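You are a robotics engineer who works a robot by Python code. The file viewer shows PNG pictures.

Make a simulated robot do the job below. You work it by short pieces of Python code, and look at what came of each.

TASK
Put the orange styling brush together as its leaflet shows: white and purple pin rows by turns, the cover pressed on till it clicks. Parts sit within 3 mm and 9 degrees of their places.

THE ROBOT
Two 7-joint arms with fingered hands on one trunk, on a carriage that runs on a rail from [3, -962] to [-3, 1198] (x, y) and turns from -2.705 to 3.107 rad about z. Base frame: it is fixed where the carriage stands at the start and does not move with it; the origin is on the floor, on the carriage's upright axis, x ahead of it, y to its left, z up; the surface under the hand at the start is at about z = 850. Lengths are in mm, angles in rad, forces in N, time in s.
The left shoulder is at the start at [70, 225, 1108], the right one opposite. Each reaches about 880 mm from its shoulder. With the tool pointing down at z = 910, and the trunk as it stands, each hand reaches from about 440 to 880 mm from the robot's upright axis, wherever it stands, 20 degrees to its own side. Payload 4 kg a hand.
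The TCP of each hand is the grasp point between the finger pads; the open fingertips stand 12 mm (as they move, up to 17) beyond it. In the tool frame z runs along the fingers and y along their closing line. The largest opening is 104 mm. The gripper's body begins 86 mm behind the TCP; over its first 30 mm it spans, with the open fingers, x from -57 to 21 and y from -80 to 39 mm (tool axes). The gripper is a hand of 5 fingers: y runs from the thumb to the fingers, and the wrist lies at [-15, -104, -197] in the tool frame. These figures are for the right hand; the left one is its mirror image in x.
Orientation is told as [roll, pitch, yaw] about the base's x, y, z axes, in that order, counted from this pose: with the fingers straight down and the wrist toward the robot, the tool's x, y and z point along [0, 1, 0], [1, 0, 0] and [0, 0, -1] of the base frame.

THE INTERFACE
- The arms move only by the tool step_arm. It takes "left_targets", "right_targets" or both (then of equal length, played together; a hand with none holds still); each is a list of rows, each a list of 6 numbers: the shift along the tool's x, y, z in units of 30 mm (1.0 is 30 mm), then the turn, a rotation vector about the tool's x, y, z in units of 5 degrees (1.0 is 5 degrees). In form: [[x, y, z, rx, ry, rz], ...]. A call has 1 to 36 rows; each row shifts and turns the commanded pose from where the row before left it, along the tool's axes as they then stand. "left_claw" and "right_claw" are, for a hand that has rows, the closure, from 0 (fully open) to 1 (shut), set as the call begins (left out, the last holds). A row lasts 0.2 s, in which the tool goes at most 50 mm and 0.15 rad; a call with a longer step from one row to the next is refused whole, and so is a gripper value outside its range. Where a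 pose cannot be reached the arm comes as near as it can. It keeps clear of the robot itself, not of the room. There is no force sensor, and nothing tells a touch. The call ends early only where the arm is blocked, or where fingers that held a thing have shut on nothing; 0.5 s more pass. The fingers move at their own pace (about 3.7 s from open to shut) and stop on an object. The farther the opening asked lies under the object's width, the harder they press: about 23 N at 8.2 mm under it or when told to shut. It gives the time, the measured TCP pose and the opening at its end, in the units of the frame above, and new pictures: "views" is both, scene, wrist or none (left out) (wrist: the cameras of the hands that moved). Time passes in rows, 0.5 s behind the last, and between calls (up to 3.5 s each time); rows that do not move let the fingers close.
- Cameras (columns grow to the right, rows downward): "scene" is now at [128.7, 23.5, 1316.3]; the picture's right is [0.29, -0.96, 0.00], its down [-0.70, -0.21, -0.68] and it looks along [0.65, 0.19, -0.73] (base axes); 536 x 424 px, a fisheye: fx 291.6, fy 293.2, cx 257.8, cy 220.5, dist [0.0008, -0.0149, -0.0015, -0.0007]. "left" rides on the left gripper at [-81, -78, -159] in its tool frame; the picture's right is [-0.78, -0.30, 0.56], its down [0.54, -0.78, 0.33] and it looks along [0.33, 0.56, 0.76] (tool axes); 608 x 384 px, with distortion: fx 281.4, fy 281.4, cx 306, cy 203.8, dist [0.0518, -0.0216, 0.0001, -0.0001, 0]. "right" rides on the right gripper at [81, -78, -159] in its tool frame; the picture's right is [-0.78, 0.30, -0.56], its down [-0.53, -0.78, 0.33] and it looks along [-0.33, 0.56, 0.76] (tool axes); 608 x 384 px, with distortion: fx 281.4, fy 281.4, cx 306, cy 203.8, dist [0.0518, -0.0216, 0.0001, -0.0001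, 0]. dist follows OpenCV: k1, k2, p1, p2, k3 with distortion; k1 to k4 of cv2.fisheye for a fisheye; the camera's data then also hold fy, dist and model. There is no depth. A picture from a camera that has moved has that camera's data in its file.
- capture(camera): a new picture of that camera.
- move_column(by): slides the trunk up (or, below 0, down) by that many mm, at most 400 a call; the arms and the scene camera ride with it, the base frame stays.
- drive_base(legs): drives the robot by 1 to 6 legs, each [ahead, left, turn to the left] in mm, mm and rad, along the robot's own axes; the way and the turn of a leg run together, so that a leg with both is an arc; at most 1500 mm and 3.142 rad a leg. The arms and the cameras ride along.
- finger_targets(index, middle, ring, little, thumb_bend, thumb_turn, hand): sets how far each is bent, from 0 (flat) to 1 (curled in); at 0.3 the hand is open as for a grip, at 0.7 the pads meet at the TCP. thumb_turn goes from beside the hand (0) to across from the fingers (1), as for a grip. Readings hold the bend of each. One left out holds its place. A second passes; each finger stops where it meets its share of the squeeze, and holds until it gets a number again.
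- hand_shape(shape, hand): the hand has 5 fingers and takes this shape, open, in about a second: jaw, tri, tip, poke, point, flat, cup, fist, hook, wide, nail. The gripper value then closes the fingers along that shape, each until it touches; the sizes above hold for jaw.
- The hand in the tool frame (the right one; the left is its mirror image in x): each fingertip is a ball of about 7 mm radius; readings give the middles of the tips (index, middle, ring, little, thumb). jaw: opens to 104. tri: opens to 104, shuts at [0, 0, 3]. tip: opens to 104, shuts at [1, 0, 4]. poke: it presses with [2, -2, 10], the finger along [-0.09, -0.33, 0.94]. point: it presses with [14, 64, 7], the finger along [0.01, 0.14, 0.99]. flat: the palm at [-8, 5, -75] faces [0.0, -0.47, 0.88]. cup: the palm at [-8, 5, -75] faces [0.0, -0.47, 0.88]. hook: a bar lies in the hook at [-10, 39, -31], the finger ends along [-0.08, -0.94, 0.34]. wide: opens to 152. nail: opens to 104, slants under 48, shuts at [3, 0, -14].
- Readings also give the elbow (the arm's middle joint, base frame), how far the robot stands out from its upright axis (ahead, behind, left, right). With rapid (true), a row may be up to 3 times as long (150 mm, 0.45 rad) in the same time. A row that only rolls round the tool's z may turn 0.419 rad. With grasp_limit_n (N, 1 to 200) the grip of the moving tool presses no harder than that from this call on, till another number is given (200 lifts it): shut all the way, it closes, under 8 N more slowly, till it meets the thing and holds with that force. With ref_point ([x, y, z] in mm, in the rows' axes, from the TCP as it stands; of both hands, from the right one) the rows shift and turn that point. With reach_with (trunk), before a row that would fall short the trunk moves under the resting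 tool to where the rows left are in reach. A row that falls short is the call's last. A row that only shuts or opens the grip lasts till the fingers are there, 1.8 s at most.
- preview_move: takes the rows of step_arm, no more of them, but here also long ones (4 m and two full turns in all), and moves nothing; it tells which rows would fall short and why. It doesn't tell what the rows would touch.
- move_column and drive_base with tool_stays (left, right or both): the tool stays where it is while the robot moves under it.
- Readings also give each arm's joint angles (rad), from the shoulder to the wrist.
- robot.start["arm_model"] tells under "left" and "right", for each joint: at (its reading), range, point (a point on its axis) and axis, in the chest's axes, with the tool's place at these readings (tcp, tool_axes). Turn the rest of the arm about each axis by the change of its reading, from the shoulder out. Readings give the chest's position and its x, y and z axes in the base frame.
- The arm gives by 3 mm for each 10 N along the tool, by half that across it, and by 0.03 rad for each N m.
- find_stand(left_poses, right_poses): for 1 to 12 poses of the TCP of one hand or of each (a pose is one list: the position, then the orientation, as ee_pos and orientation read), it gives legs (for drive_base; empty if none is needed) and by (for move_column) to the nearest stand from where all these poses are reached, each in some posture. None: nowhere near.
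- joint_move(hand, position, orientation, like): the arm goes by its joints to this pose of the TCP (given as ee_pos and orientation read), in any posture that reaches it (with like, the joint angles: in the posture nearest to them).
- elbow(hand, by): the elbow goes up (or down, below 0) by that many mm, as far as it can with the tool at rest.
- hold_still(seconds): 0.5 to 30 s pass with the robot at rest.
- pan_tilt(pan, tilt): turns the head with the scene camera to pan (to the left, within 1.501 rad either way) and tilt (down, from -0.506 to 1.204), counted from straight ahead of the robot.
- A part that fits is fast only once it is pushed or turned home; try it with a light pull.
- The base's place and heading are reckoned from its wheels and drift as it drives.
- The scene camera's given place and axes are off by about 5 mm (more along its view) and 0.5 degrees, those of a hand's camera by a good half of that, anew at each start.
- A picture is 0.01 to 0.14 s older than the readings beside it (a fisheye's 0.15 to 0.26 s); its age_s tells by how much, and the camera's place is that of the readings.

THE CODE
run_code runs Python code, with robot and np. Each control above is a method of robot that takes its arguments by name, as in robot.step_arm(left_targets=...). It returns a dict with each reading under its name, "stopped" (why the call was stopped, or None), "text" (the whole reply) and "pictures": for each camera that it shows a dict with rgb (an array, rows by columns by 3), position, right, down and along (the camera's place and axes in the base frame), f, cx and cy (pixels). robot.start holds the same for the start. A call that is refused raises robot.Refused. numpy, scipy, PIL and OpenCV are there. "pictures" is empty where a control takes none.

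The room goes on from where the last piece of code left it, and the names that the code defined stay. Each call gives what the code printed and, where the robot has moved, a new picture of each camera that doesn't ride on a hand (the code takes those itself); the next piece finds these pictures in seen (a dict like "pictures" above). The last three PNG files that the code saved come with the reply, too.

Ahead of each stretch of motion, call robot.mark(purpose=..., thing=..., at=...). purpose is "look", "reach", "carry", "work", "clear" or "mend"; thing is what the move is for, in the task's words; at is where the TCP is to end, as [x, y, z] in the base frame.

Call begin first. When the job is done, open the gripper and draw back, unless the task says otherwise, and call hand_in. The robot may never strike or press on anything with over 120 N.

Request:
begin()

```text
The code runs in /workdir/runs/start0.
clock: 0.0
left_ee_pos: [430.9, 410.6, 1257.2]
left_orientation: [-0.001, 0.0, 0.0]
left_finger_gap: 103.8
left_shape: jaw
left_bend: [0.3, 0.3, 0.3, 0.3, 0.3, 0.97]
left_fingertips: [[-5.8, 58.7, 3.3], [10.9, 58.8, 3.4], [27.7, 60.7, 0.0], [42.8, 56.6, -18.4], [0.9, -59.6, 1.9]]
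left_joint angles: [0.113, 2.105, 0.525, 1.655, 2.019, -1.466, 0.333]
left_elbow: [67.5, 513.9, 1289.9]
right_ee_pos: [519.7, 43.2, 1178.3]
right_orientation: [0.001, 0.0, 0.0]
right_finger_gap: 103.6
right_shape: jaw
right_bend: [0.3, 0.3, 0.3, 0.3, 0.3, 0.97]
right_fingertips: [[6.1, 58.4, 3.4], [-10.9, 58.7, 4.1], [-27.2, 59.0, 0.4], [-43.7, 56.3, -19.2], [-0.5, -59.4, 1.7]]
right_joint angles: [1.983, 0.169, -1.248, 1.527, -1.822, 1.834, -1.855]
right_elbow: [375.9, -262.3, 1246.0]
trunk travel left (down, up): [-603.0, 337.0]
robot x, y, heading: [-0.6, 1.5, 0.001]
stands out: [595.0, 228.0, 1418.0, 1182.0]
chest position: [0.2, -0.3, 1107.1]
chest axes: [[1.0, 0.0, 0.0], [0.0, 1.0, 0.0], [0.0, 0.0, 1.0]]
head pan, tilt: [0.29, 0.82]
at 0 s; pictures: scene
```

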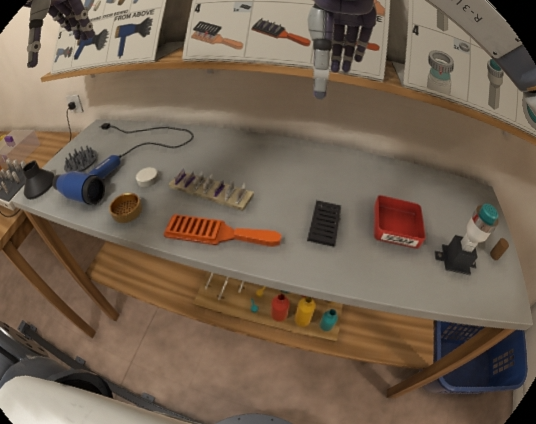

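```python
from PIL import Image
import cv2, json
print(robot.start.keys())
print(robot.start['arm_model'])
def save(p,name,scale=2,crop=None):
    im=p['rgb'] if isinstance(p,dict) else p
    if crop: im=im[crop[1]:crop[3],crop[0]:crop[2]]
    im=cv2.resize(np.ascontiguousarray(im),None,fx=scale,fy=scale,interpolation=cv2.INTER_CUBIC)
    Image.fromarray(im).save(name)
r=robot.capture(camera='scene'); s0=r['pictures']['scene']
print({k:v for k,v in s0.items() if k!='rgb'})
l0=robot.capture(camera='left')['pictures']['left']
r0=robot.capture(camera='right')['pictures']['right']
print({k:v for k,v in r0.items() if k!='rgb'})
save(s0,'s.png',3); save(l0,'l.png'); save(r0,'r.png')
```

```text
dict_keys(['stopped', 'text', 'clock', 'left_ee_pos', 'left_orientation', 'left_finger_gap', 'left_shape', 'left_bend', 'left_fingertips', 'left_joint angles', 'left_elbow', 'right_ee_pos', 'right_orientation', 'right_finger_gap', 'right_shape', 'right_bend', 'right_fingertips', 'right_joint angles', 'right_elbow', 'trunk travel left (down, up)', 'robot x, y, heading', 'stands out', 'chest position', 'chest axes', 'head pan, tilt', 'pictures', 'arm_model'])
{'left': {'at': [0.1131, 2.10487, 0.52517, 1.65457, 2.01917, -1.46643, 0.33406], 'range': [[-1.15192, 2.96706], [-0.40143, 2.56563], [-2.56563, 2.56563], [0.03491, 2.51327], [-2.86234, 2.86234], [-2.00713, 2.00713], [-3.00197, 3.00197]], 'point': [[70.0, 155.0, 0.0], [70.0, 225.0, 0.0], [64.1, 312.8, 51.6], [66.7, 512.5, 182.5], [150.1, 495.8, 242.8], [327.0, 424.8, 347.8], [360.1, 424.8, 303.8]], 'axis': [[0.0, -1.0, 0.0], [0.9936, 0.0, 0.1128], [0.0574, -0.8608, -0.5058], [0.5822, 0.4404, -0.6834], [-0.813, 0.3264, -0.4822], [-0.2621, -0.9446, -0.1976], [-0.6019, -0.0001, 0.7986]], 'slides': [False, False, False, False, False, False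, False], 'tcp': [431.5, 409.8, 150.5], 'tool_axes': [[0.0002, 1.0, 0.0002], [1.0, -0.0002, 0.0001], [0.0001, 0.0002, -1.0]]}, 'right': {'at': [1.98252, 0.17, -1.24808, 1.52734, -1.82212, 1.83521, -1.85528], 'range': [[-1.15192, 2.96706], [-0.40143, 2.56563], [-2.56563, 2.56563], [0.03491, 2.51327], [-2.86234, 2.86234], [-2.00713, 2.00713], [-3.00197, 3.00197]], 'point': [[70.0, -155.0, 0.0], [70.0, -225.0, 0.0], [162.1, -242.3, 40.2], [377.5, -263.8, 141.2], [401.6, -173.1, 186.8], [414.5, 28.4, 267.7], [447.6, 28.4, 223.8]], 'axis': [[0.0, -1.0, 0.0], [0.4002, 0.0, -0.9164], [0.9032, -0.1692, 0.3944], [-0.4287, -0.3126, 0.8476], [0.0594, 0.9265, 0.3717], [-0.7665, 0.2809, -0.5776], [0.6017, -0.0002, -0.7987]], 'slides': [False, False, False, False, False, False, False], 'tcp': [518.9, 43.4, 70.5], 'tool_axes': [[0.0002, 1.0, -0.0001], [1.0, -0.0002, -0.0001], [-0.0001, -0.0001, -1.0]]}}
{'position': array([ 128.7,   23.5, 1316.3]), 'right': array([ 0.2859, -0.9583,  0.    ]), 'down': array([-0.7014, -0.2092, -0.6813]), 'along': array([ 0.6529,  0.1948, -0.732 ]), 'f': 291.6, 'cx': 257.8, 'cy': 220.5, 'fy': 293.2, 'dist': array([ 0.0008, -0.0149, -0.0015, -0.0007]), 'model': 'fisheye', 'age_s': 0.186}
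{'position': array([ 439.2,  125.2, 1337.8]), 'right': array([ 0.294 , -0.7764,  0.5574]), 'down': array([-0.7777, -0.5334, -0.3328]), 'along': array([ 0.5557, -0.3357, -0.7606]), 'f': 281.4, 'cx': 306.0, 'cy': 203.8, 'fy': 281.4, 'dist': array([ 0.0518, -0.0216,  0.0001, -0.0001,  0.    ]), 'model': 'radial', 'age_s': 0.11}
at 0 s; pictures: s.png, l.png, r.png
```

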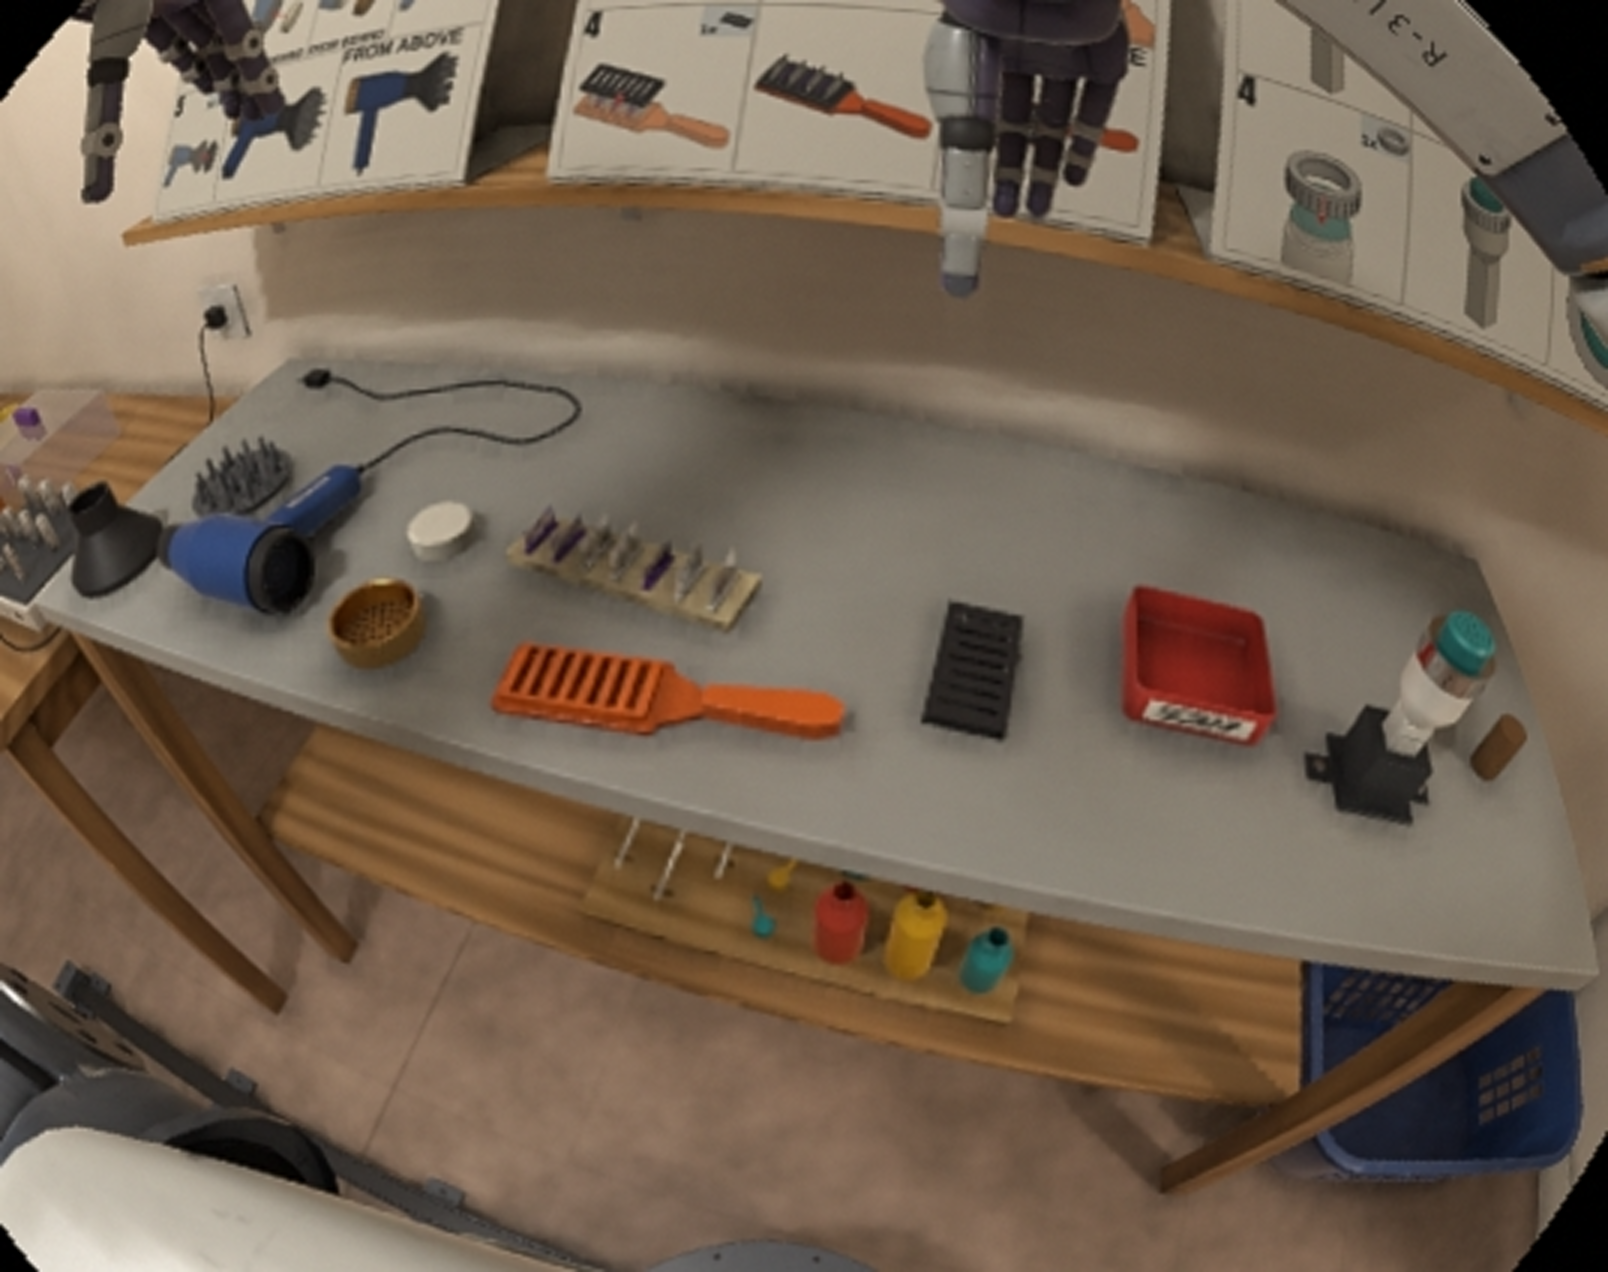

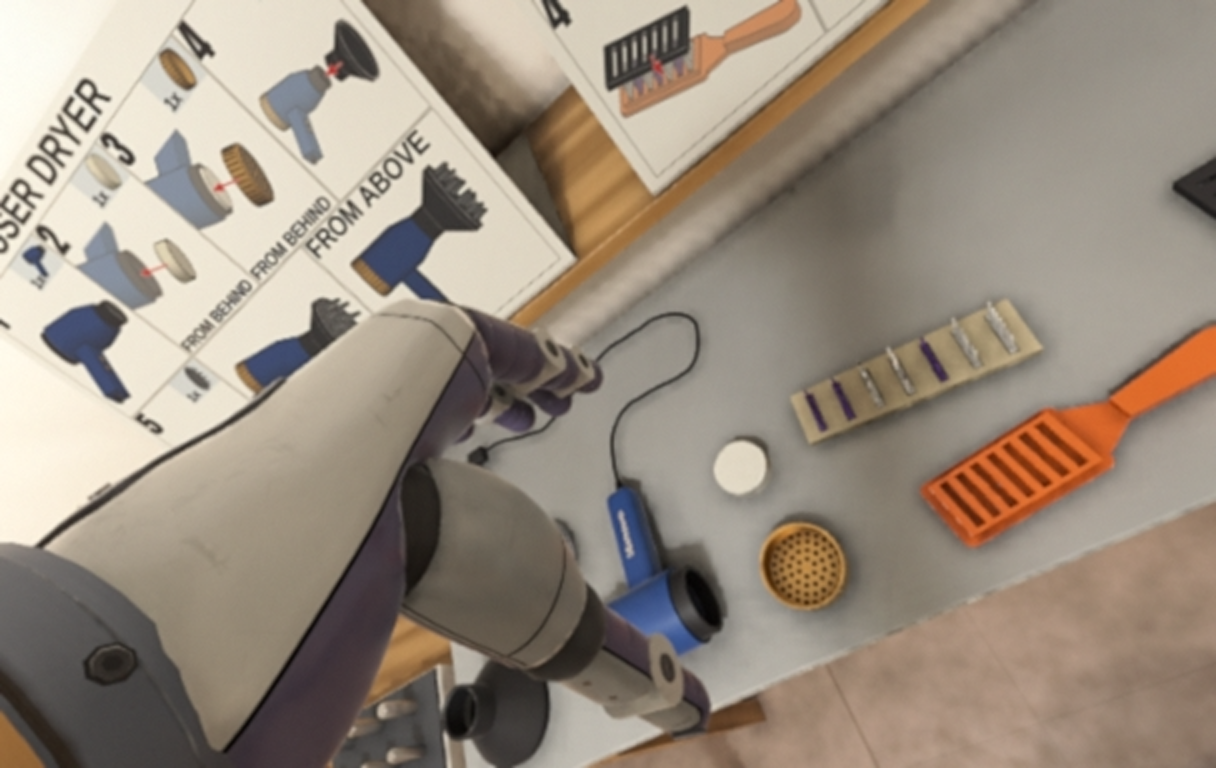

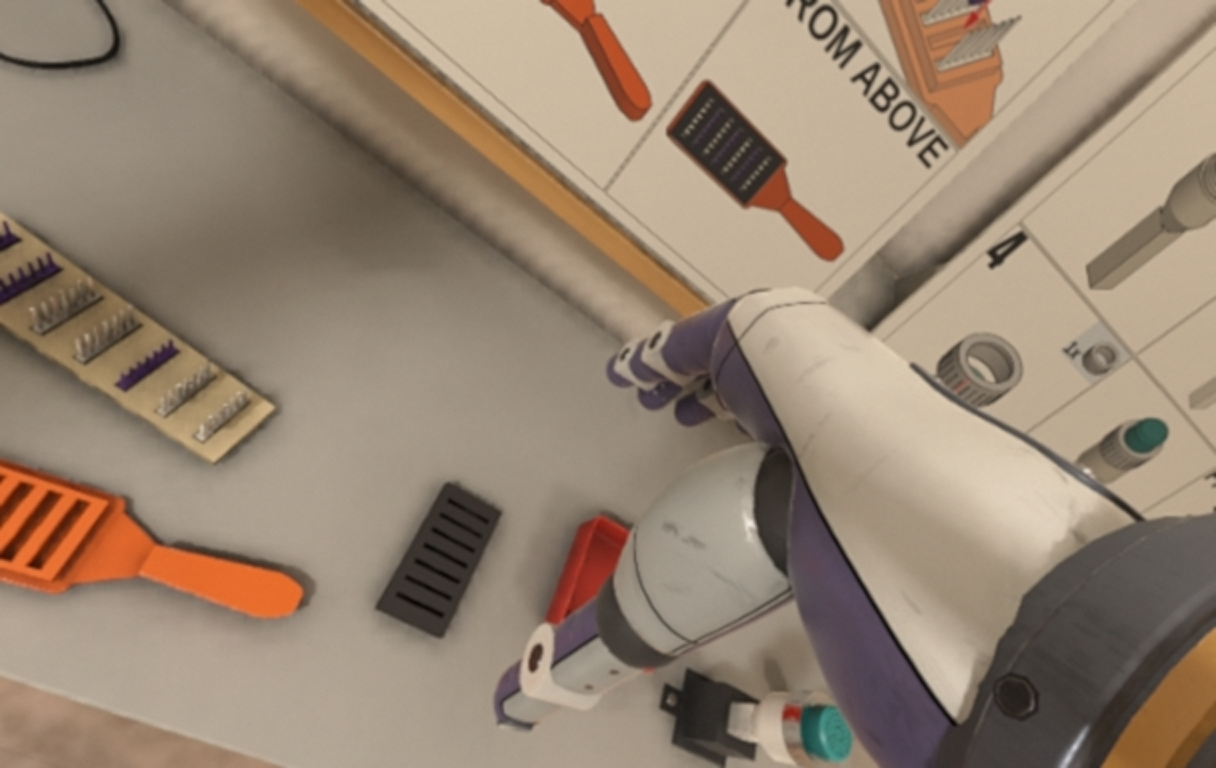

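```python
robot.mark(purpose="look",thing="leaflet of the styling brush",at=[519.7,43.2,1178.3])
r=robot.pan_tilt(pan=0.25,tilt=0.25)
s1=r['pictures']['scene']
save(s1,'s.png',2)
save(s1,'s2.png',5,(130,60,420,290))
print({k:v for k,v in s1.items() if k!='rgb'})
```

```text
{'position': array([ 143.9,   23.8, 1368.9]), 'right': array([ 0.2455, -0.9694,  0.    ]), 'down': array([-0.2387, -0.0605, -0.9692]), 'along': array([ 0.9395,  0.238 , -0.2463]), 'f': 291.6, 'cx': 257.8, 'cy': 220.5, 'fy': 293.2, 'dist': array([ 0.0008, -0.0149, -0.0015, -0.0007]), 'model': 'fisheye', 'age_s': 0.165}
at 1 s; pictures: scene, s.png, s2.png
```

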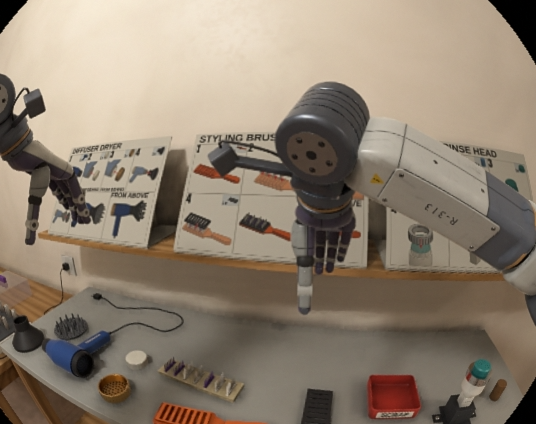

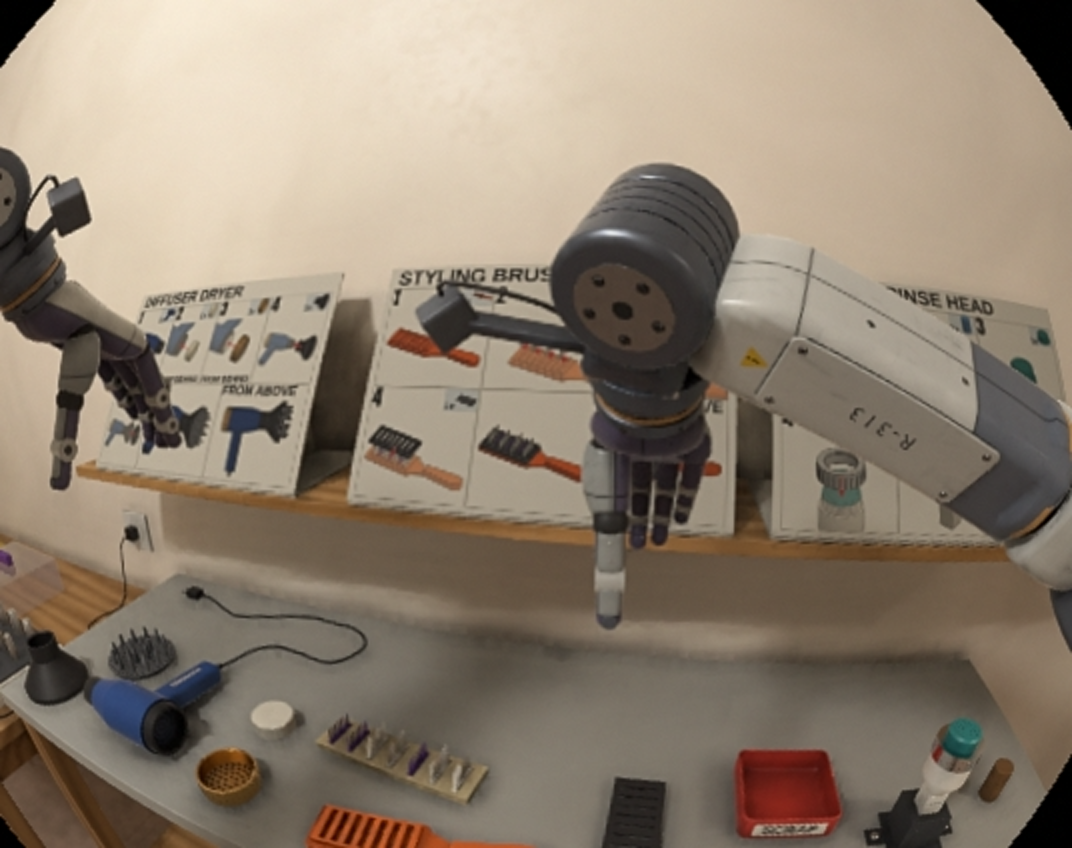

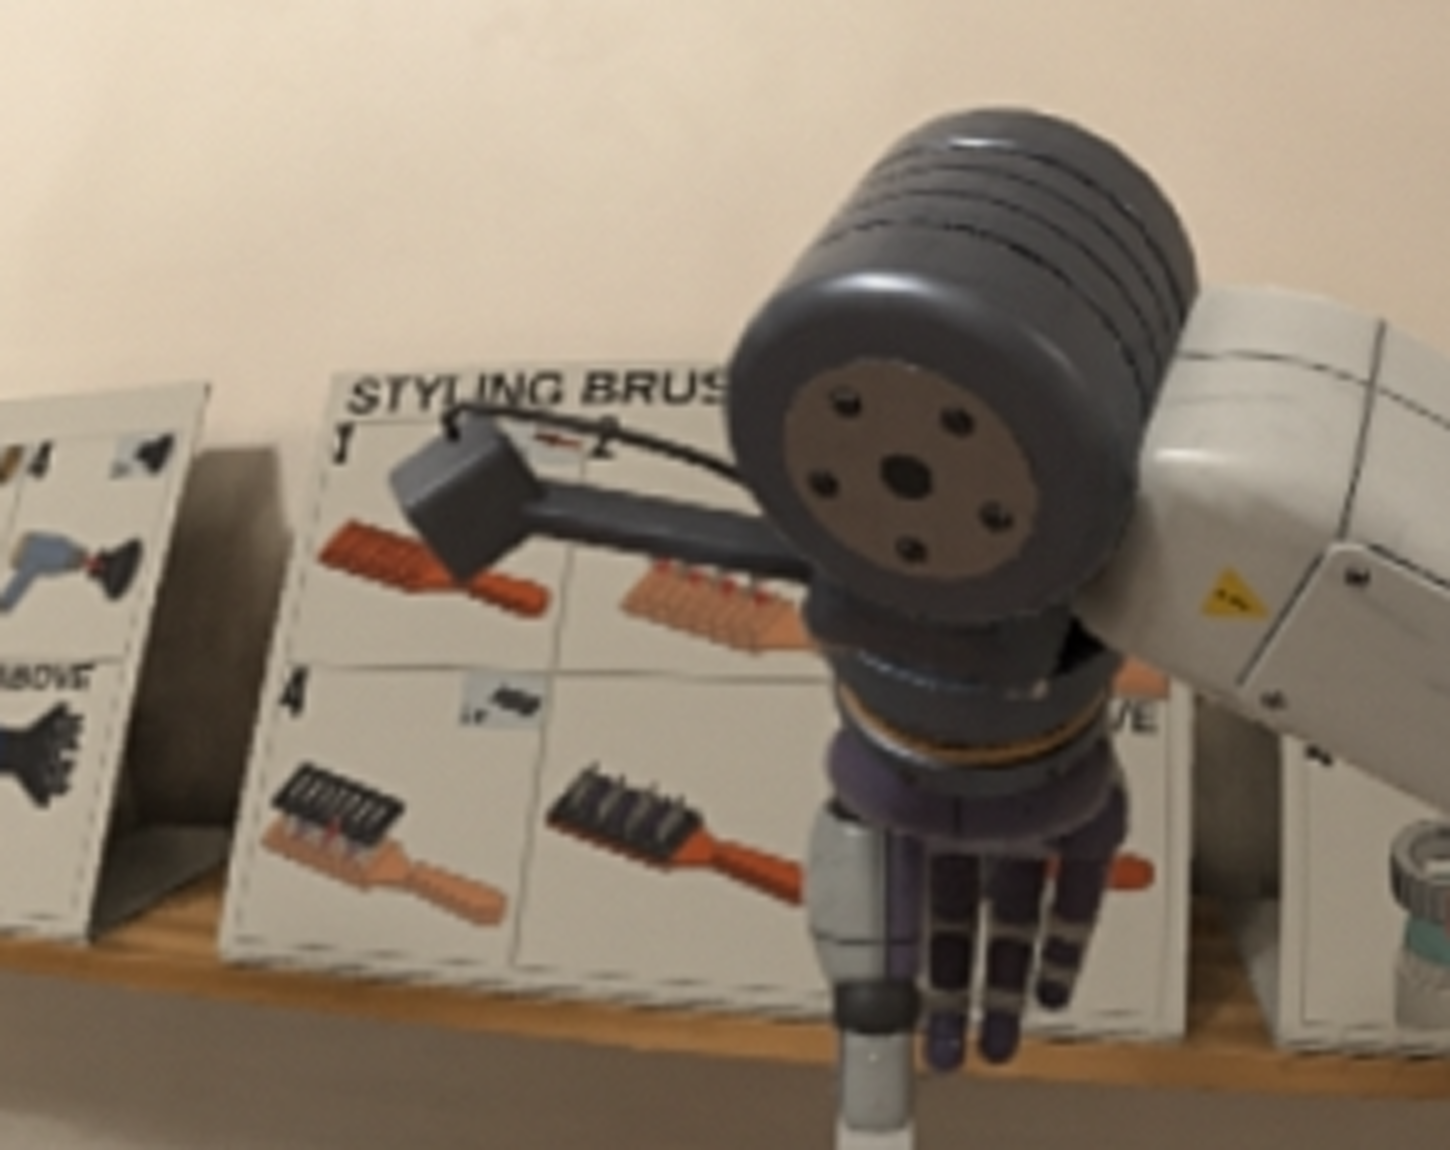

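```python
from scipy.spatial.transform import Rotation as Rot
def Kof(p): return np.array([[p['f'],0,p['cx']],[0,p.get('fy',p['f']),p['cy']],[0,0,1.]])
def Rof(p):
    M=np.array([p['right'],p['down'],p['along']],float)
    u,s,vt=np.linalg.svd(M); return u@vt
def proj(p,P):
    P=np.atleast_2d(np.array(P,float))
    c=(P-np.array(p['position']))@Rof(p).T
    d=p['dist']
    if p['model']=='fisheye':
        rr=np.hypot(c[:,0],c[:,1]); th=np.arctan2(rr,c[:,2])
        td=th*(1+d[0]*th**2+d[1]*th**4+d[2]*th**6+d[3]*th**8)
        x=c[:,0]/np.maximum(rr,1e-9)*td; y=c[:,1]/np.maximum(rr,1e-9)*td
    else:
        a=c[:,0]/c[:,2]; b=c[:,1]/c[:,2]; r2=np.minimum(a*a+b*b,3.0)
        k=1+d[0]*r2+d[1]*r2**2+d[4]*r2**3
        x=a*k+2*d[2]*a*b+d[3]*(r2+2*a*a); y=b*k+d[2]*(r2+2*b*b)+2*d[3]*a*b
    return np.stack([p['f']*x+p['cx'],p['fy']*y+p['cy']],1)
def ray(p,uv):
    uv=np.array(uv,float).reshape(-1,1,2)
    if p['model']=='fisheye': n=cv2.fisheye.undistortPoints(uv,Kof(p),np.array(p['dist'],float).reshape(4,1))
    else: n=cv2.undistortPointsIter(uv,Kof(p),np.array(p['dist'],float),None,None,(cv2.TERM_CRITERIA_COUNT|cv2.TERM_CRITERIA_EPS,50,1e-9)) if hasattr(cv2,'undistortPointsIter') else cv2.undistortPoints(uv,Kof(p),np.array(p['dist'],float))
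    n=n.reshape(-1,2); d=np.c_[n,np.ones(len(n))]@Rof(p)
    return d/np.linalg.norm(d,axis=1,keepdims=True)
def onz(p,uv,z):
    d=ray(p,uv); o=np.array(p['position'],float)
    return o+d*((z-o[2])/d[:,2])[:,None]
def tri(obs):
    A=np.zeros((3,3));b=np.zeros(3);L=[]
    for p,uv in obs:
        d=ray(p,uv)[0];o=np.array(p['position'],float);M=np.eye(3)-np.outer(d,d);A+=M;b+=M@o;L.append((M,o))
    X=np.linalg.solve(A,b); return X,[round(float(np.linalg.norm(M@(X-o))),1) for M,o in L]
def ortho(p,x0,x1,y0,y1,z,s=3,grid=20):
    xs=x1-(np.arange(int((x1-x0)*s))+.5)/s; ys=y1-(np.arange(int((y1-y0)*s))+.5)/s
    X,Y=np.meshgrid(xs,ys,indexing='ij')
    uv=proj(p,np.c_[X.ravel(),Y.ravel(),np.full(X.size,z)]).astype(np.float32)
    im=cv2.remap(p['rgb'],uv[:,0].reshape(X.shape),uv[:,1].reshape(X.shape),cv2.INTER_CUBIC)
    if grid:
        for x in range(int(np.ceil(x0/grid))*grid,int(x1),grid):
            cv2.putText(im,str(x),(0,int((x1-x)*s)+4),0,.4,(0,255,255),1)
            for y in range(int(np.ceil(y0/grid))*grid,int(y1),grid):
                cv2.circle(im,(int((y1-y)*s),int((x1-x)*s)),1,(0,255,255),-1)
        for y in range(int(np.ceil(y0/grid))*grid,int(y1),grid):
            cv2.putText(im,str(y),(int((y1-y)*s)-12,12),0,.4,(0,255,255),1)
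    return im
def cap(c,n=4):
    ps=[robot.capture(camera=c)['pictures'][c] for i in range(n)]
    p=dict(ps[-1]); p['rgb']=np.mean([q['rgb'].astype(float) for q in ps],0).round().astype(np.uint8); return p
l0=cap('left',6); r0=cap('right',6)
Image.fromarray(ortho(l0,420,720,-80,420,855,2.5)).save('a.png')
Image.fromarray(ortho(r0,420,720,-80,420,855,2.5)).save('b.png')
Image.fromarray(ortho(s0,420,720,-80,420,855,2.5)).save('c.png')
print(robot.capture(camera='left')['text'])
```

```text
taken
at 1 s; pictures: a.png, b.png, c.png
```

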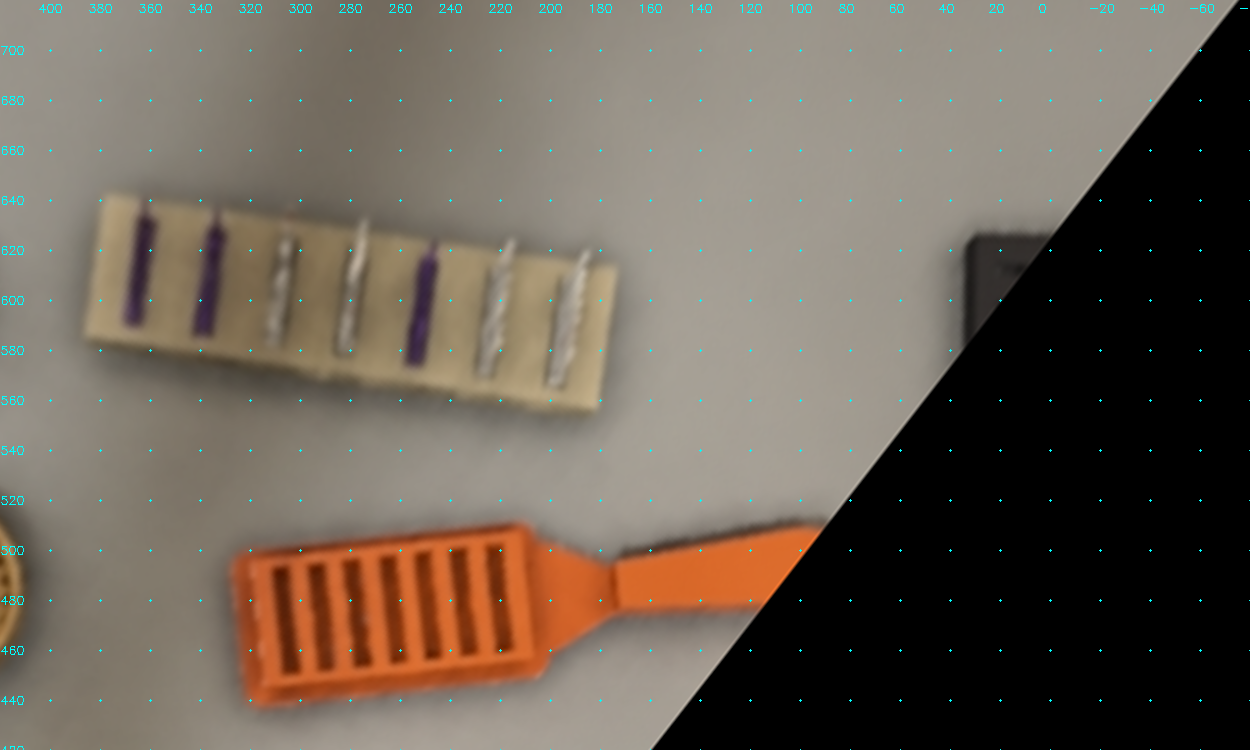

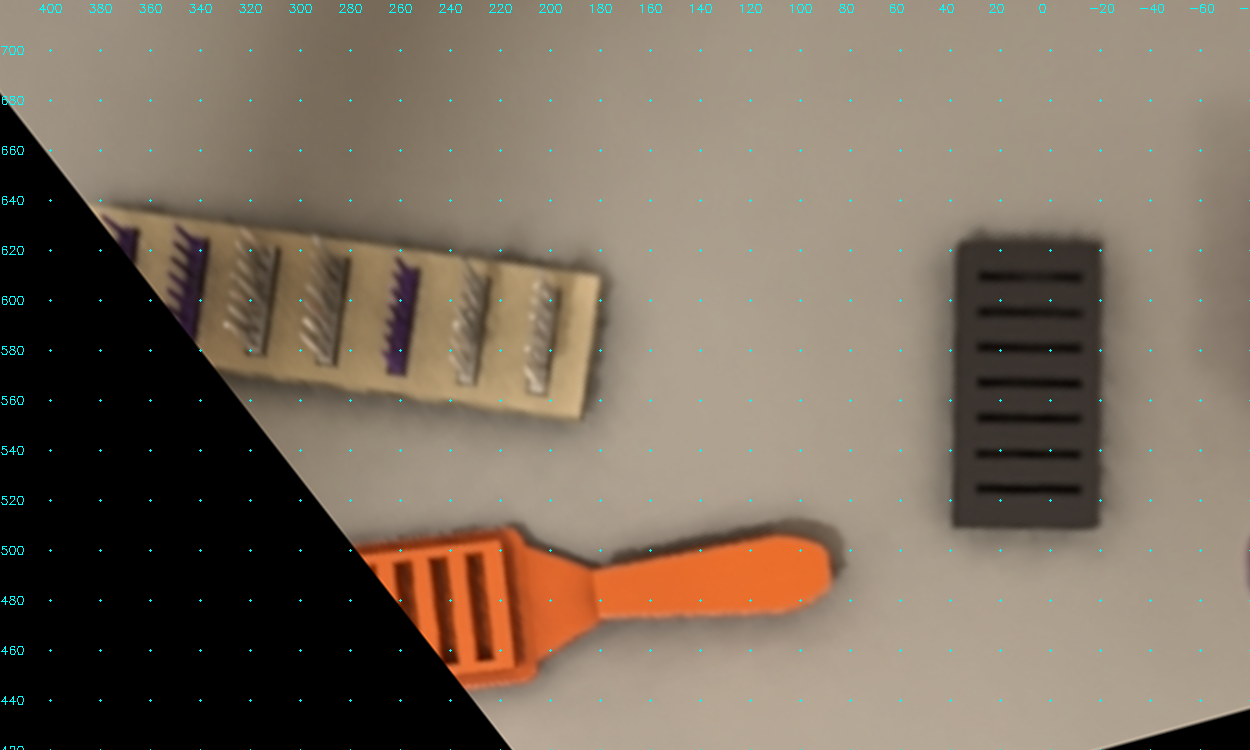

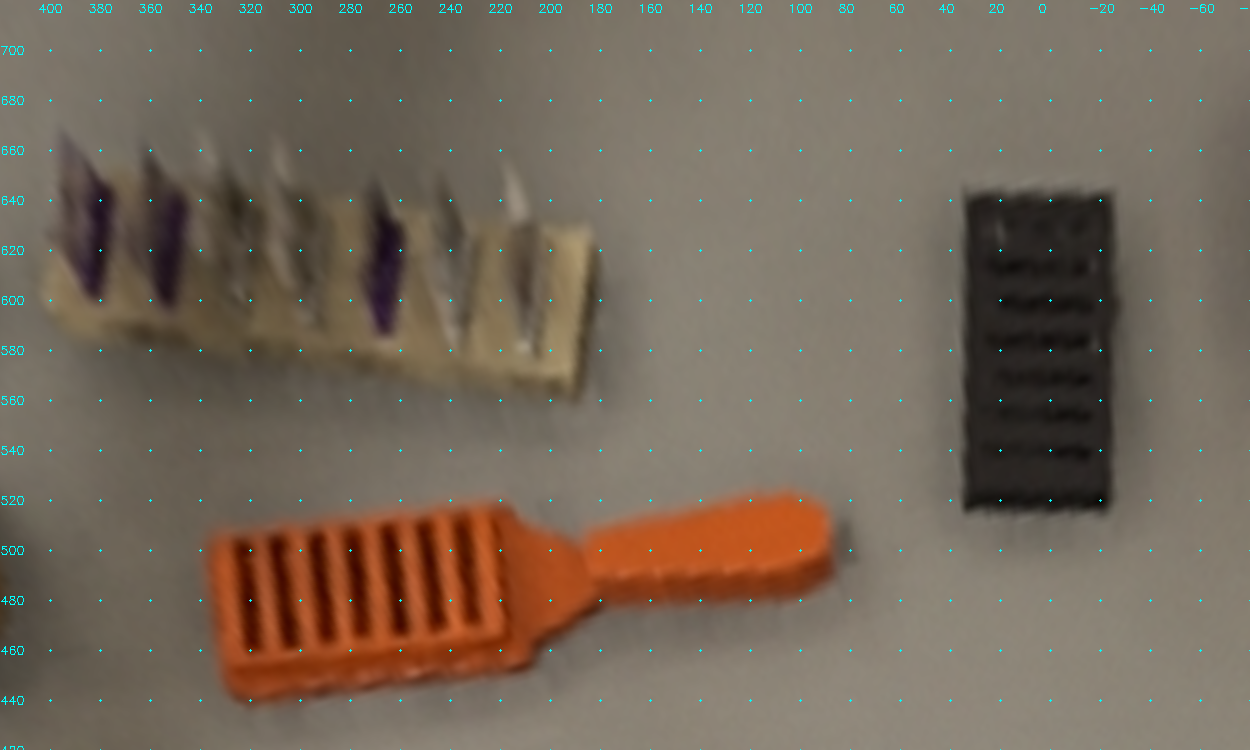

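```python
R0=np.array([[0,1,0],[1,0,0],[0,0,-1.]]).T
def Rm(o): return Rot.from_euler('xyz',o).as_matrix()@R0
def ori(R): return Rot.from_matrix(R@R0.T).as_euler('xyz')
state=dict(r)
def upd(r):
    for k,v in r.items():
        if k!='pictures': state[k]=v
    return r
def pose(h): return np.array(state[h+'_ee_pos'],float),Rm(state[h+'_orientation'])
def rows_from(poses,p,R):
    rows=[]
    for q,Q in poses:
        rows.append(list(R.T@(q-p)/30)+list(np.degrees(Rot.from_matrix(R.T@Q).as_rotvec())/5)); p,R=q,Q
    return [[float(v) for v in x] for x in rows]
def seg(p,R,q,Q,n=None,v=30,w=0.1,ease=True):
    q=np.array(q,float); rv=Rot.from_matrix(R.T@Q).as_rotvec()
    k=1.5 if ease else 1
    if n is None: n=max(1,int(np.ceil(k*max(np.linalg.norm(q-p)/v,np.linalg.norm(rv)/w))))
    out=[]
    for i in range(1,n+1):
        t=i/n
        if ease: t=t*t*(3-2*t)
        out.append((p+(q-p)*t,R@Rot.from_rotvec(rv*t).as_matrix()))
    return out
def show(h='left'):
    print('t',state['clock'],'stopped',state['stopped'])
    for k in ['ee_pos','orientation','finger_gap','bend','fingertips','joint angles','elbow']: print(' ',k,np.array(state[h+'_'+k]).tolist())
d=np.radians
p,R=pose('left')
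W=[([595,283,930],-8),([595,283,870],-8),([472,306,930],5.5),([472,306,875],5.5),([585,200,870],-8),([480,222,875],5.5),([607,365,870],-8),([540,120,950],-45),([567,8,930],-90),([567,8,860],-90),([477,264,930],5.5)]
print(robot.preview_move(left_targets=rows_from([(np.array(a,float),Rm([0,0,d(y)])) for a,y in W],p,R))['text'])
p,R=pose('right')
W=[([540,-130,1060],60),([567,8,930],90),([567,8,860],90),([477,264,930],5.5),([477,264,865],5.5)]
print(robot.preview_move(right_targets=rows_from([(np.array(a,float),Rm([0,0,d(y)])) for a,y in W],p,R))['text'])
# heights by triangulation
def o2p(px,py,x1=720,y1=420,s=2.5,z=855): return [x1-py/s,y1-px/s,z]
for nm,a,b in [('rack far R',(617,266),(600,275)),('rack near R',(598,409),(582,418)),('slot7 far',(494,545),(473,553)),('slot7 near',(505,652),(485,660)),('neck',(617,587),(596,594))]:
    print(nm,tri([(l0,proj(l0,o2p(*a))[0]),(r0,proj(r0,o2p(*b))[0])]))
print('leaflet bl',tri([(l0,(655/2,192/2)),(s1,(349/2,501/2)),(s0,(549/3,178/3))]))
```

```text
left hand would fall short: row 9, 10, 11 (row 9: joint 1, 2 at its end (1 is at the shoulder); short by 47.0 mm and 0.314 rad; another posture of the arm reaches the last pose; with reach_with the robot looks for a place from which the rows are in reach)
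left fingertips at the last pose, as now bent (base frame): [[536.0, 263.0, 928.0], [535.0, 280.0, 927.0], [535.0, 297.0, 931.0], [530.0, 312.0, 950.0], [419.0, 258.0, 929.0]]
right hand would fall short: row 1, 2, 3, 4, 5 (row 1: joint 7 at its end (1 is at the shoulder); short by 24.0 mm and 0.122 rad; the last pose is in reach with the trunk moved by -50.0 mm; with reach_with the robot looks for a place from which the rows are in reach)
right fingertips at the last pose, as now bent (base frame): [[533.0, 275.0, 862.0], [536.0, 259.0, 861.0], [538.0, 242.0, 865.0], [537.0, 227.0, 884.0], [418.0, 258.0, 863.0]]
rack far R (array([604.30934218, 178.15126461, 873.2440895 ]), [0.7, 0.7])
rack near R (array([549.40733256, 185.2106926 , 872.28938709]), [0.7, 0.7])
slot7 far (array([496.35050763, 226.31179008, 875.71759952]), [0.1, 0.1])
slot7 near (array([455.36637298, 221.89771168, 874.76154512]), [0.1, 0.1])
neck (array([480.36747508, 179.08880015, 876.00767628]), [0.2, 0.2])
leaflet bl (array([ 683.36003602,  356.95976029, 1147.56244356]), [1.2, 2.6, 2.7])
at 1 s; pictures: scene
```

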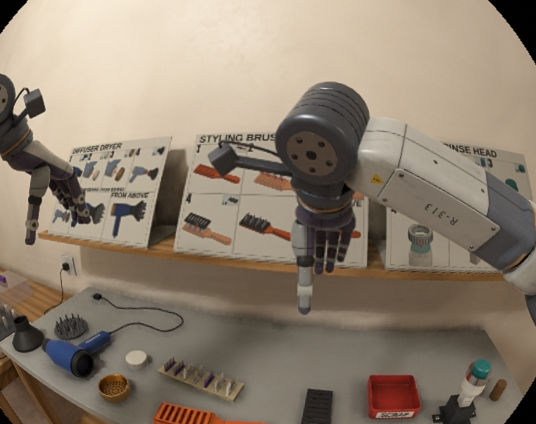

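```python
from scipy.optimize import least_squares
AM=robot.start['arm_model']
def fk(h,q,chest=None):
    m=AM[h]; R=np.eye(3); t=np.zeros(3); pts=[]
    for i in range(7):
        a=np.array(m['axis'][i]);a/=np.linalg.norm(a); c=np.array(m['point'][i]); pts.append(R@c+t)
        Ri=Rot.from_rotvec(a*(q[i]-m['at'][i])).as_matrix()
        t=t+R@(c-Ri@c); R=R@Ri
    ch=np.array(state['chest position'] if chest is None else chest,float)
    return R@np.array(m['tcp'])+t+ch, R@np.array(m['tool_axes']).T, np.array(pts)+ch
def ik(h,p,R,q0,chest=None,w=0.02):
    lo,hi=np.array(AM[h]['range']).T
    def f(q):
        a,B,_=fk(h,q,chest); return np.r_[(a-p)/100,Rot.from_matrix(B.T@R).as_rotvec()*3,w*(q-q0)]
    s=least_squares(f,np.clip(q0,lo+1e-3,hi-1e-3),bounds=(lo,hi)); return s.x,np.linalg.norm(s.fun[:6])
for h,W in [('left',[([595,283,950],-8),([595,283,885],-8),([472,306,930],5.5),([472,306,885],5.5),([585,200,885],-8),([480,222,885],5.5),([607,365,885],-8),([540,120,950],-45),([567,8,930],-90),([567,8,865],-90),([477,264,930],5.5)]),('right',[([520,-100,1100],20),([540,-130,1060],60),([567,8,930],90),([567,8,860],90),([477,264,930],5.5)])]:
    q=np.array(state[h+'_joint angles']); p,R=pose(h)
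    for a,y in W:
        for pp,RR in seg(p,R,a,Rm([0,0,d(y)]),n=5,ease=False): q,e=ik(h,pp,RR,q)
        p,R=pp,RR
        print(h,a,y,q.round(2),round(e,3),fk(h,q)[2][3].round())
p,R=pose('left')
for W in ([([472,260,930],5.5),([567,8,930],-90),([567,8,860],-90)],[([472,260,930],5.5),([567,8,900],-90),([567,8,860],-90)]):
    print(robot.preview_move(left_targets=rows_from([(np.array(a,float),Rm([0,0,d(y)])) for a,y in W],p,R)))
```

```text
left [595, 283, 950] -8 [-0.72  2.34  0.5   1.83  1.56 -0.59  0.81] 0.0 [ 243.  463. 1278.]
left [595, 283, 885] -8 [-0.86  2.35  0.49  1.84  1.3  -0.49  1.03] 0.0 [ 267.  461. 1254.]
left [472, 306, 930] 5.5 [-0.45  2.05  0.33  2.29  1.13 -0.89  1.32] 0.0 [ 158.  523. 1246.]
left [472, 306, 885] 5.5 [-0.6   2.04  0.34  2.29  0.94 -0.86  1.44] 0.0 [ 177.  524. 1229.]
left [585, 200, 885] -8 [-0.92  2.49  0.6   1.91  1.15 -0.6   1.34] 0.0 [ 301.  421. 1263.]
left [480, 222, 885] 5.5 [-0.81  2.32  0.58  2.3   0.92 -0.94  1.75] 0.0 [ 256.  467. 1259.]
left [607, 365, 885] -8 [-0.87  2.19  0.48  1.69  1.57 -0.48  0.57] 0.0 [ 238.  496. 1227.]
left [540, 120, 950] -45 [-0.88  2.44  0.8   1.93  1.8  -0.53  0.28] 0.0 [ 287.  433. 1268.]
left [567, 8, 930] -90 [-1.15  2.57  1.06  1.66  2.42 -0.72 -0.91] 0.514 [ 343.  395. 1218.]
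left [567, 8, 865] -90 [-1.15  2.57  0.91  1.72  2.49 -0.55 -1.03] 0.709 [ 344.  397. 1215.]
left [477, 264, 930] 5.5 [-0.66  2.1   0.59  2.3   1.1  -0.99  1.44] 0.0 [ 196.  512. 1241.]
right [520, -100, 1100] 20 [ 1.74  0.69 -1.17  1.92 -1.77  1.59 -2.28] 0.0 [ 340. -426. 1161.]
right [540, -130, 1060] 60 [ 1.51  0.76 -1.02  1.85 -1.57  1.44 -3.  ] 0.394 [ 329. -447. 1102.]
right [567, 8, 930] 90 [ 2.09  0.37 -2.25  1.89 -1.57  0.31 -3.  ] 1.144 [ 357. -334. 1256.]
right [567, 8, 860] 90 [ 2.04  0.15 -2.57  1.45 -2.86 -0.57 -1.67] 0.287 [ 379. -265. 1245.]
right [477, 264, 930] 5.5 [ 1.87 -0.4  -1.8   1.27 -1.86  1.34 -1.49] 0.001 [ 363.  -74. 1194.]
{'stopped': None, 'text': 'left hand would fall short: row 2, 3 (row 2: joint 1, 2 at its end (1 is at the shoulder); short by 47.0 mm and 0.279 rad; another posture of the arm reaches the last pose; with reach_with the robot looks for a place from which the rows are in reach)\nleft fingertips at the last pose, as now bent (base frame): [[562.0, -50.0, 857.0], [579.0, -51.0, 856.0], [596.0, -52.0, 860.0], [611.0, -49.0, 879.0], [568.0, 67.0, 859.0]]', 'left hand would fall short': 'row 2, 3 (row 2: joint 1, 2 at its end (1 is at the shoulder); short by 47.0 mm and 0.279 rad; another posture of the arm reaches the last pose; with reach_with the robot looks for a place from which the rows are in reach)', 'left fingertips at the last pose, as now bent (base frame)': [[562.0, -50.0, 857.0], [579.0, -51.0, 856.0], [596.0, -52.0, 860.0], [611.0, -49.0, 879.0], [568.0, 67.0, 859.0]], 'pictures': {}}
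{'stopped': None, 'text': 'left hand would fall short: row 2, 3 (row 2: joint 1, 2 at its end (1 is at the shoulder); short by 53.0 mm and 0.314 rad; another posture of the arm reaches the last pose; with reach_with the robot looks for a place from which the rows are in reach)\nleft fingertips at the last pose, as now bent (base frame): [[562.0, -50.0, 857.0], [579.0, -51.0, 856.0], [596.0, -52.0, 860.0], [611.0, -49.0, 879.0], [568.0, 67.0, 859.0]]', 'left hand would fall short': 'row 2, 3 (row 2: joint 1, 2 at its end (1 is at the shoulder); short by 53.0 mm and 0.314 rad; another posture of the arm reaches the last pose; with reach_with the robot looks for a place from which the rows are in reach)', 'left fingertips at the last pose, as now bent (base frame)': [[562.0, -50.0, 857.0], [579.0, -51.0, 856.0], [596.0, -52.0, 860.0], [611.0, -49.0, 879.0], [568.0, 67.0, 859.0]], 'pictures': {}}
at 1 s; pictures: scene
```

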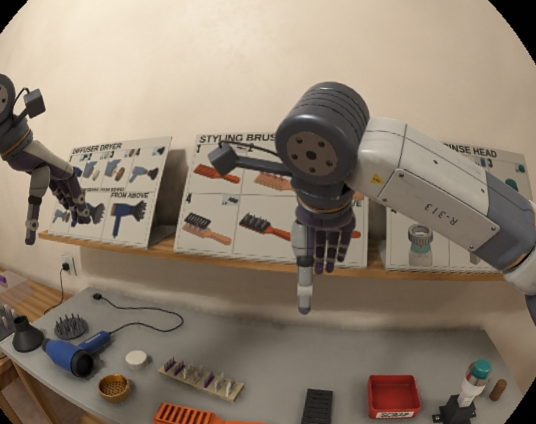

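```python
W=[([595,283,950],-8),([595,283,885],-8),([472,306,930],5.5),([472,306,885],5.5),([585,200,885],-8),([480,222,885],5.5),([607,365,885],-8),([540,120,950],-45),([567,8,930],-90),([567,8,865],-90),([477,264,930],5.5)]
def trial(q,chest,W=W,p0=[480,310,1080]):
    p,R=np.array(p0,float),Rm([0,0,0])
    for i in range(3): q,e=ik('left',p,R,q,chest)
    print('start',q.round(2),fk('left',q,chest)[2][3].round()); qs=q
    for a,y in W:
        for pp,RR in seg(p,R,a,Rm([0,0,d(y)]),n=5,ease=False): q,e=ik('left',pp,RR,q,chest)
        p,R=pp,RR
        print('  ',a,y,q.round(2),round(e,3),fk('left',q,chest)[2][3].round())
    return qs
qa=trial(np.array([1.0,1.0,-0.8,2,1.7,-1.5,0.8]),None)
q0=np.array(state['left_joint angles'])
for t in np.linspace(0,1,7):
    a,B,pts=fk('left',q0+(qa-q0)*t); print(a.round(),np.degrees(ori(B)).round(),pts[3].round())
trial(q0,[0,-150,1107])
```

```text
start [ 1.35  1.16 -0.71  2.1   1.32 -1.76  0.77] [ 217.  531. 1090.]
   [595, 283, 950] -8 [ 1.14  0.98 -0.88  1.83  1.06 -1.4   0.56] 0.0 [ 259.  499. 1034.]
   [595, 283, 885] -8 [ 1.01  1.   -0.92  1.84  0.98 -1.26  0.59] 0.0 [ 244.  502. 1013.]
   [472, 306, 930] 5.5 [ 0.97  1.31 -0.83  2.29  1.01 -1.43  1.  ] 0.0 [ 163.  549. 1060.]
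   [472, 306, 885] 5.5 [ 0.87  1.32 -0.89  2.29  0.89 -1.33  1.04] 0.0 [ 155.  550. 1052.]
   [585, 200, 885] -8 [ 1.06  0.84 -0.99  1.91  0.86 -1.38  0.78] 0.0 [ 284.  467. 1000.]
   [480, 222, 885] 5.5 [ 0.96  1.02 -0.97  2.3   0.77 -1.6   1.18] 0.0 [ 235.  505. 1006.]
   [607, 365, 885] -8 [ 1.    1.11 -0.89  1.69  1.12 -1.15  0.37] 0.0 [ 217.  522. 1028.]
   [540, 120, 950] -45 [ 1.19  0.77 -0.95  1.93  1.26 -1.35  0.24] 0.0 [ 312.  449. 1022.]
   [567, 8, 930] -90 [ 1.25  0.38 -1.    1.43  1.58 -1.43 -0.63] 0.0 [ 379.  334. 1016.]
   [567, 8, 865] -90 [ 1.15  0.39 -1.04  1.42  1.52 -1.34 -0.7 ] 0.0 [367. 337. 984.]
   [477, 264, 930] 5.5 [ 0.93  1.12 -0.76  2.3   0.93 -1.61  1.05] 0.0 [ 208.  524. 1022.]
[ 432.  409. 1257.] [ 0. -0. -0.] [  67.  512. 1290.]
[ 412.  458. 1212.] [-4.  1.  7.] [  47.  538. 1237.]
[ 407.  474. 1161.] [-7.  4. 11.] [  49.  556. 1183.]
[ 418.  461. 1116.] [-9.  5. 11.] [  72.  564. 1135.]
[ 439.  423. 1086.] [-8.  6.  8.] [ 112.  563. 1100.]
[ 462.  371. 1075.] [-6.  4.  5.] [ 163.  551. 1084.]
[ 480.  310. 1080.] [-0. -0. -0.] [ 217.  531. 1090.]
start [ 0.06  1.74  0.33  1.85  1.64 -1.28  0.34] [  85.  409. 1171.]
   [595, 283, 950] -8 [-0.69  2.05  0.48  1.61  1.83 -0.67  0.18] 0.0 [ 188.  373. 1223.]
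   [595, 283, 885] -8 [-0.82  2.06  0.45  1.61  1.76 -0.51  0.23] 0.0 [ 205.  371. 1208.]
   [472, 306, 930] 5.5 [ 0.14  1.93 -0.34  2.04  1.41 -0.7   0.68] 0.0 [  72.  395. 1223.]
   [472, 306, 885] 5.5 [ 0.09  1.85 -0.37  2.04  1.24 -0.67  0.77] 0.0 [  81.  404. 1195.]
   [585, 200, 885] -8 [-0.76  2.24  0.35  1.8   1.48 -0.42  0.74] 0.0 [ 233.  337. 1250.]
   [480, 222, 885] 5.5 [-0.38  1.91  0.12  2.18  1.04 -0.78  1.14] 0.0 [ 131.  395. 1207.]
   [607, 365, 885] -8 [-0.95  1.99  0.58  1.35  2.04 -0.6  -0.2 ] 0.0 [ 200.  381. 1180.]
   [540, 120, 950] -45 [-0.8   2.09  0.7   1.85  2.05 -0.69 -0.28] 0.0 [ 209.  365. 1220.]
   [567, 8, 930] -90 [-1.15  2.44  0.97  1.48  2.55 -0.98 -1.21] 0.0 [ 322.  282. 1207.]
   [567, 8, 865] -90 [-1.15  2.53  0.74  1.48  2.77 -0.82 -1.43] 0.0 [ 338.  258. 1210.]
   [477, 264, 930] 5.5 [-0.29  2.57 -0.4   2.1   2.86  0.03 -0.33] 0.134 [ 167.  267. 1371.]
at 1 s; pictures: none, as the robot has not moved
```

```python
p,R=pose('right')
rows=rows_from(seg(p,R,[480,-210,1130],Rm([0,0,d(10)]),v=40),p,R)
print(robot.preview_move(right_targets=rows)['text'])
robot.mark(purpose="look",thing="leaflet of the styling brush (right hand out of the view)",at=[480,-210,1130])
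upd(robot.step_arm(right_targets=rows)); show('right')
s1=cap('scene',8)
save(s1,'s2.png',7,(165,125,385,275))
```

```text
every row is in reach
right fingertips at the last pose, as now bent (base frame): [[535.0, -194.0, 1127.0], [539.0, -210.0, 1126.0], [542.0, -227.0, 1130.0], [543.0, -242.0, 1149.0], [421.0, -220.0, 1128.0]]
t 3.8 stopped None
  ee_pos [477.2, -211.2, 1130.5]
  orientation [0.001, -0.003, 0.17]
  finger_gap 103.6
  bend [0.3, 0.3, 0.3, 0.3, 0.3, 0.97]
  fingertips [[6.1, 58.4, 3.4], [-10.9, 58.7, 4.1], [-27.2, 59.0, 0.4], [-43.7, 56.3, -19.2], [-0.5, -59.4, 1.7]]
  joint angles [1.899, 1.0, -1.218, 2.047, -1.625, 1.635, -2.262]
  elbow [258.0, -500.2, 1179.4]
at 4 s; pictures: scene, s2.png
```

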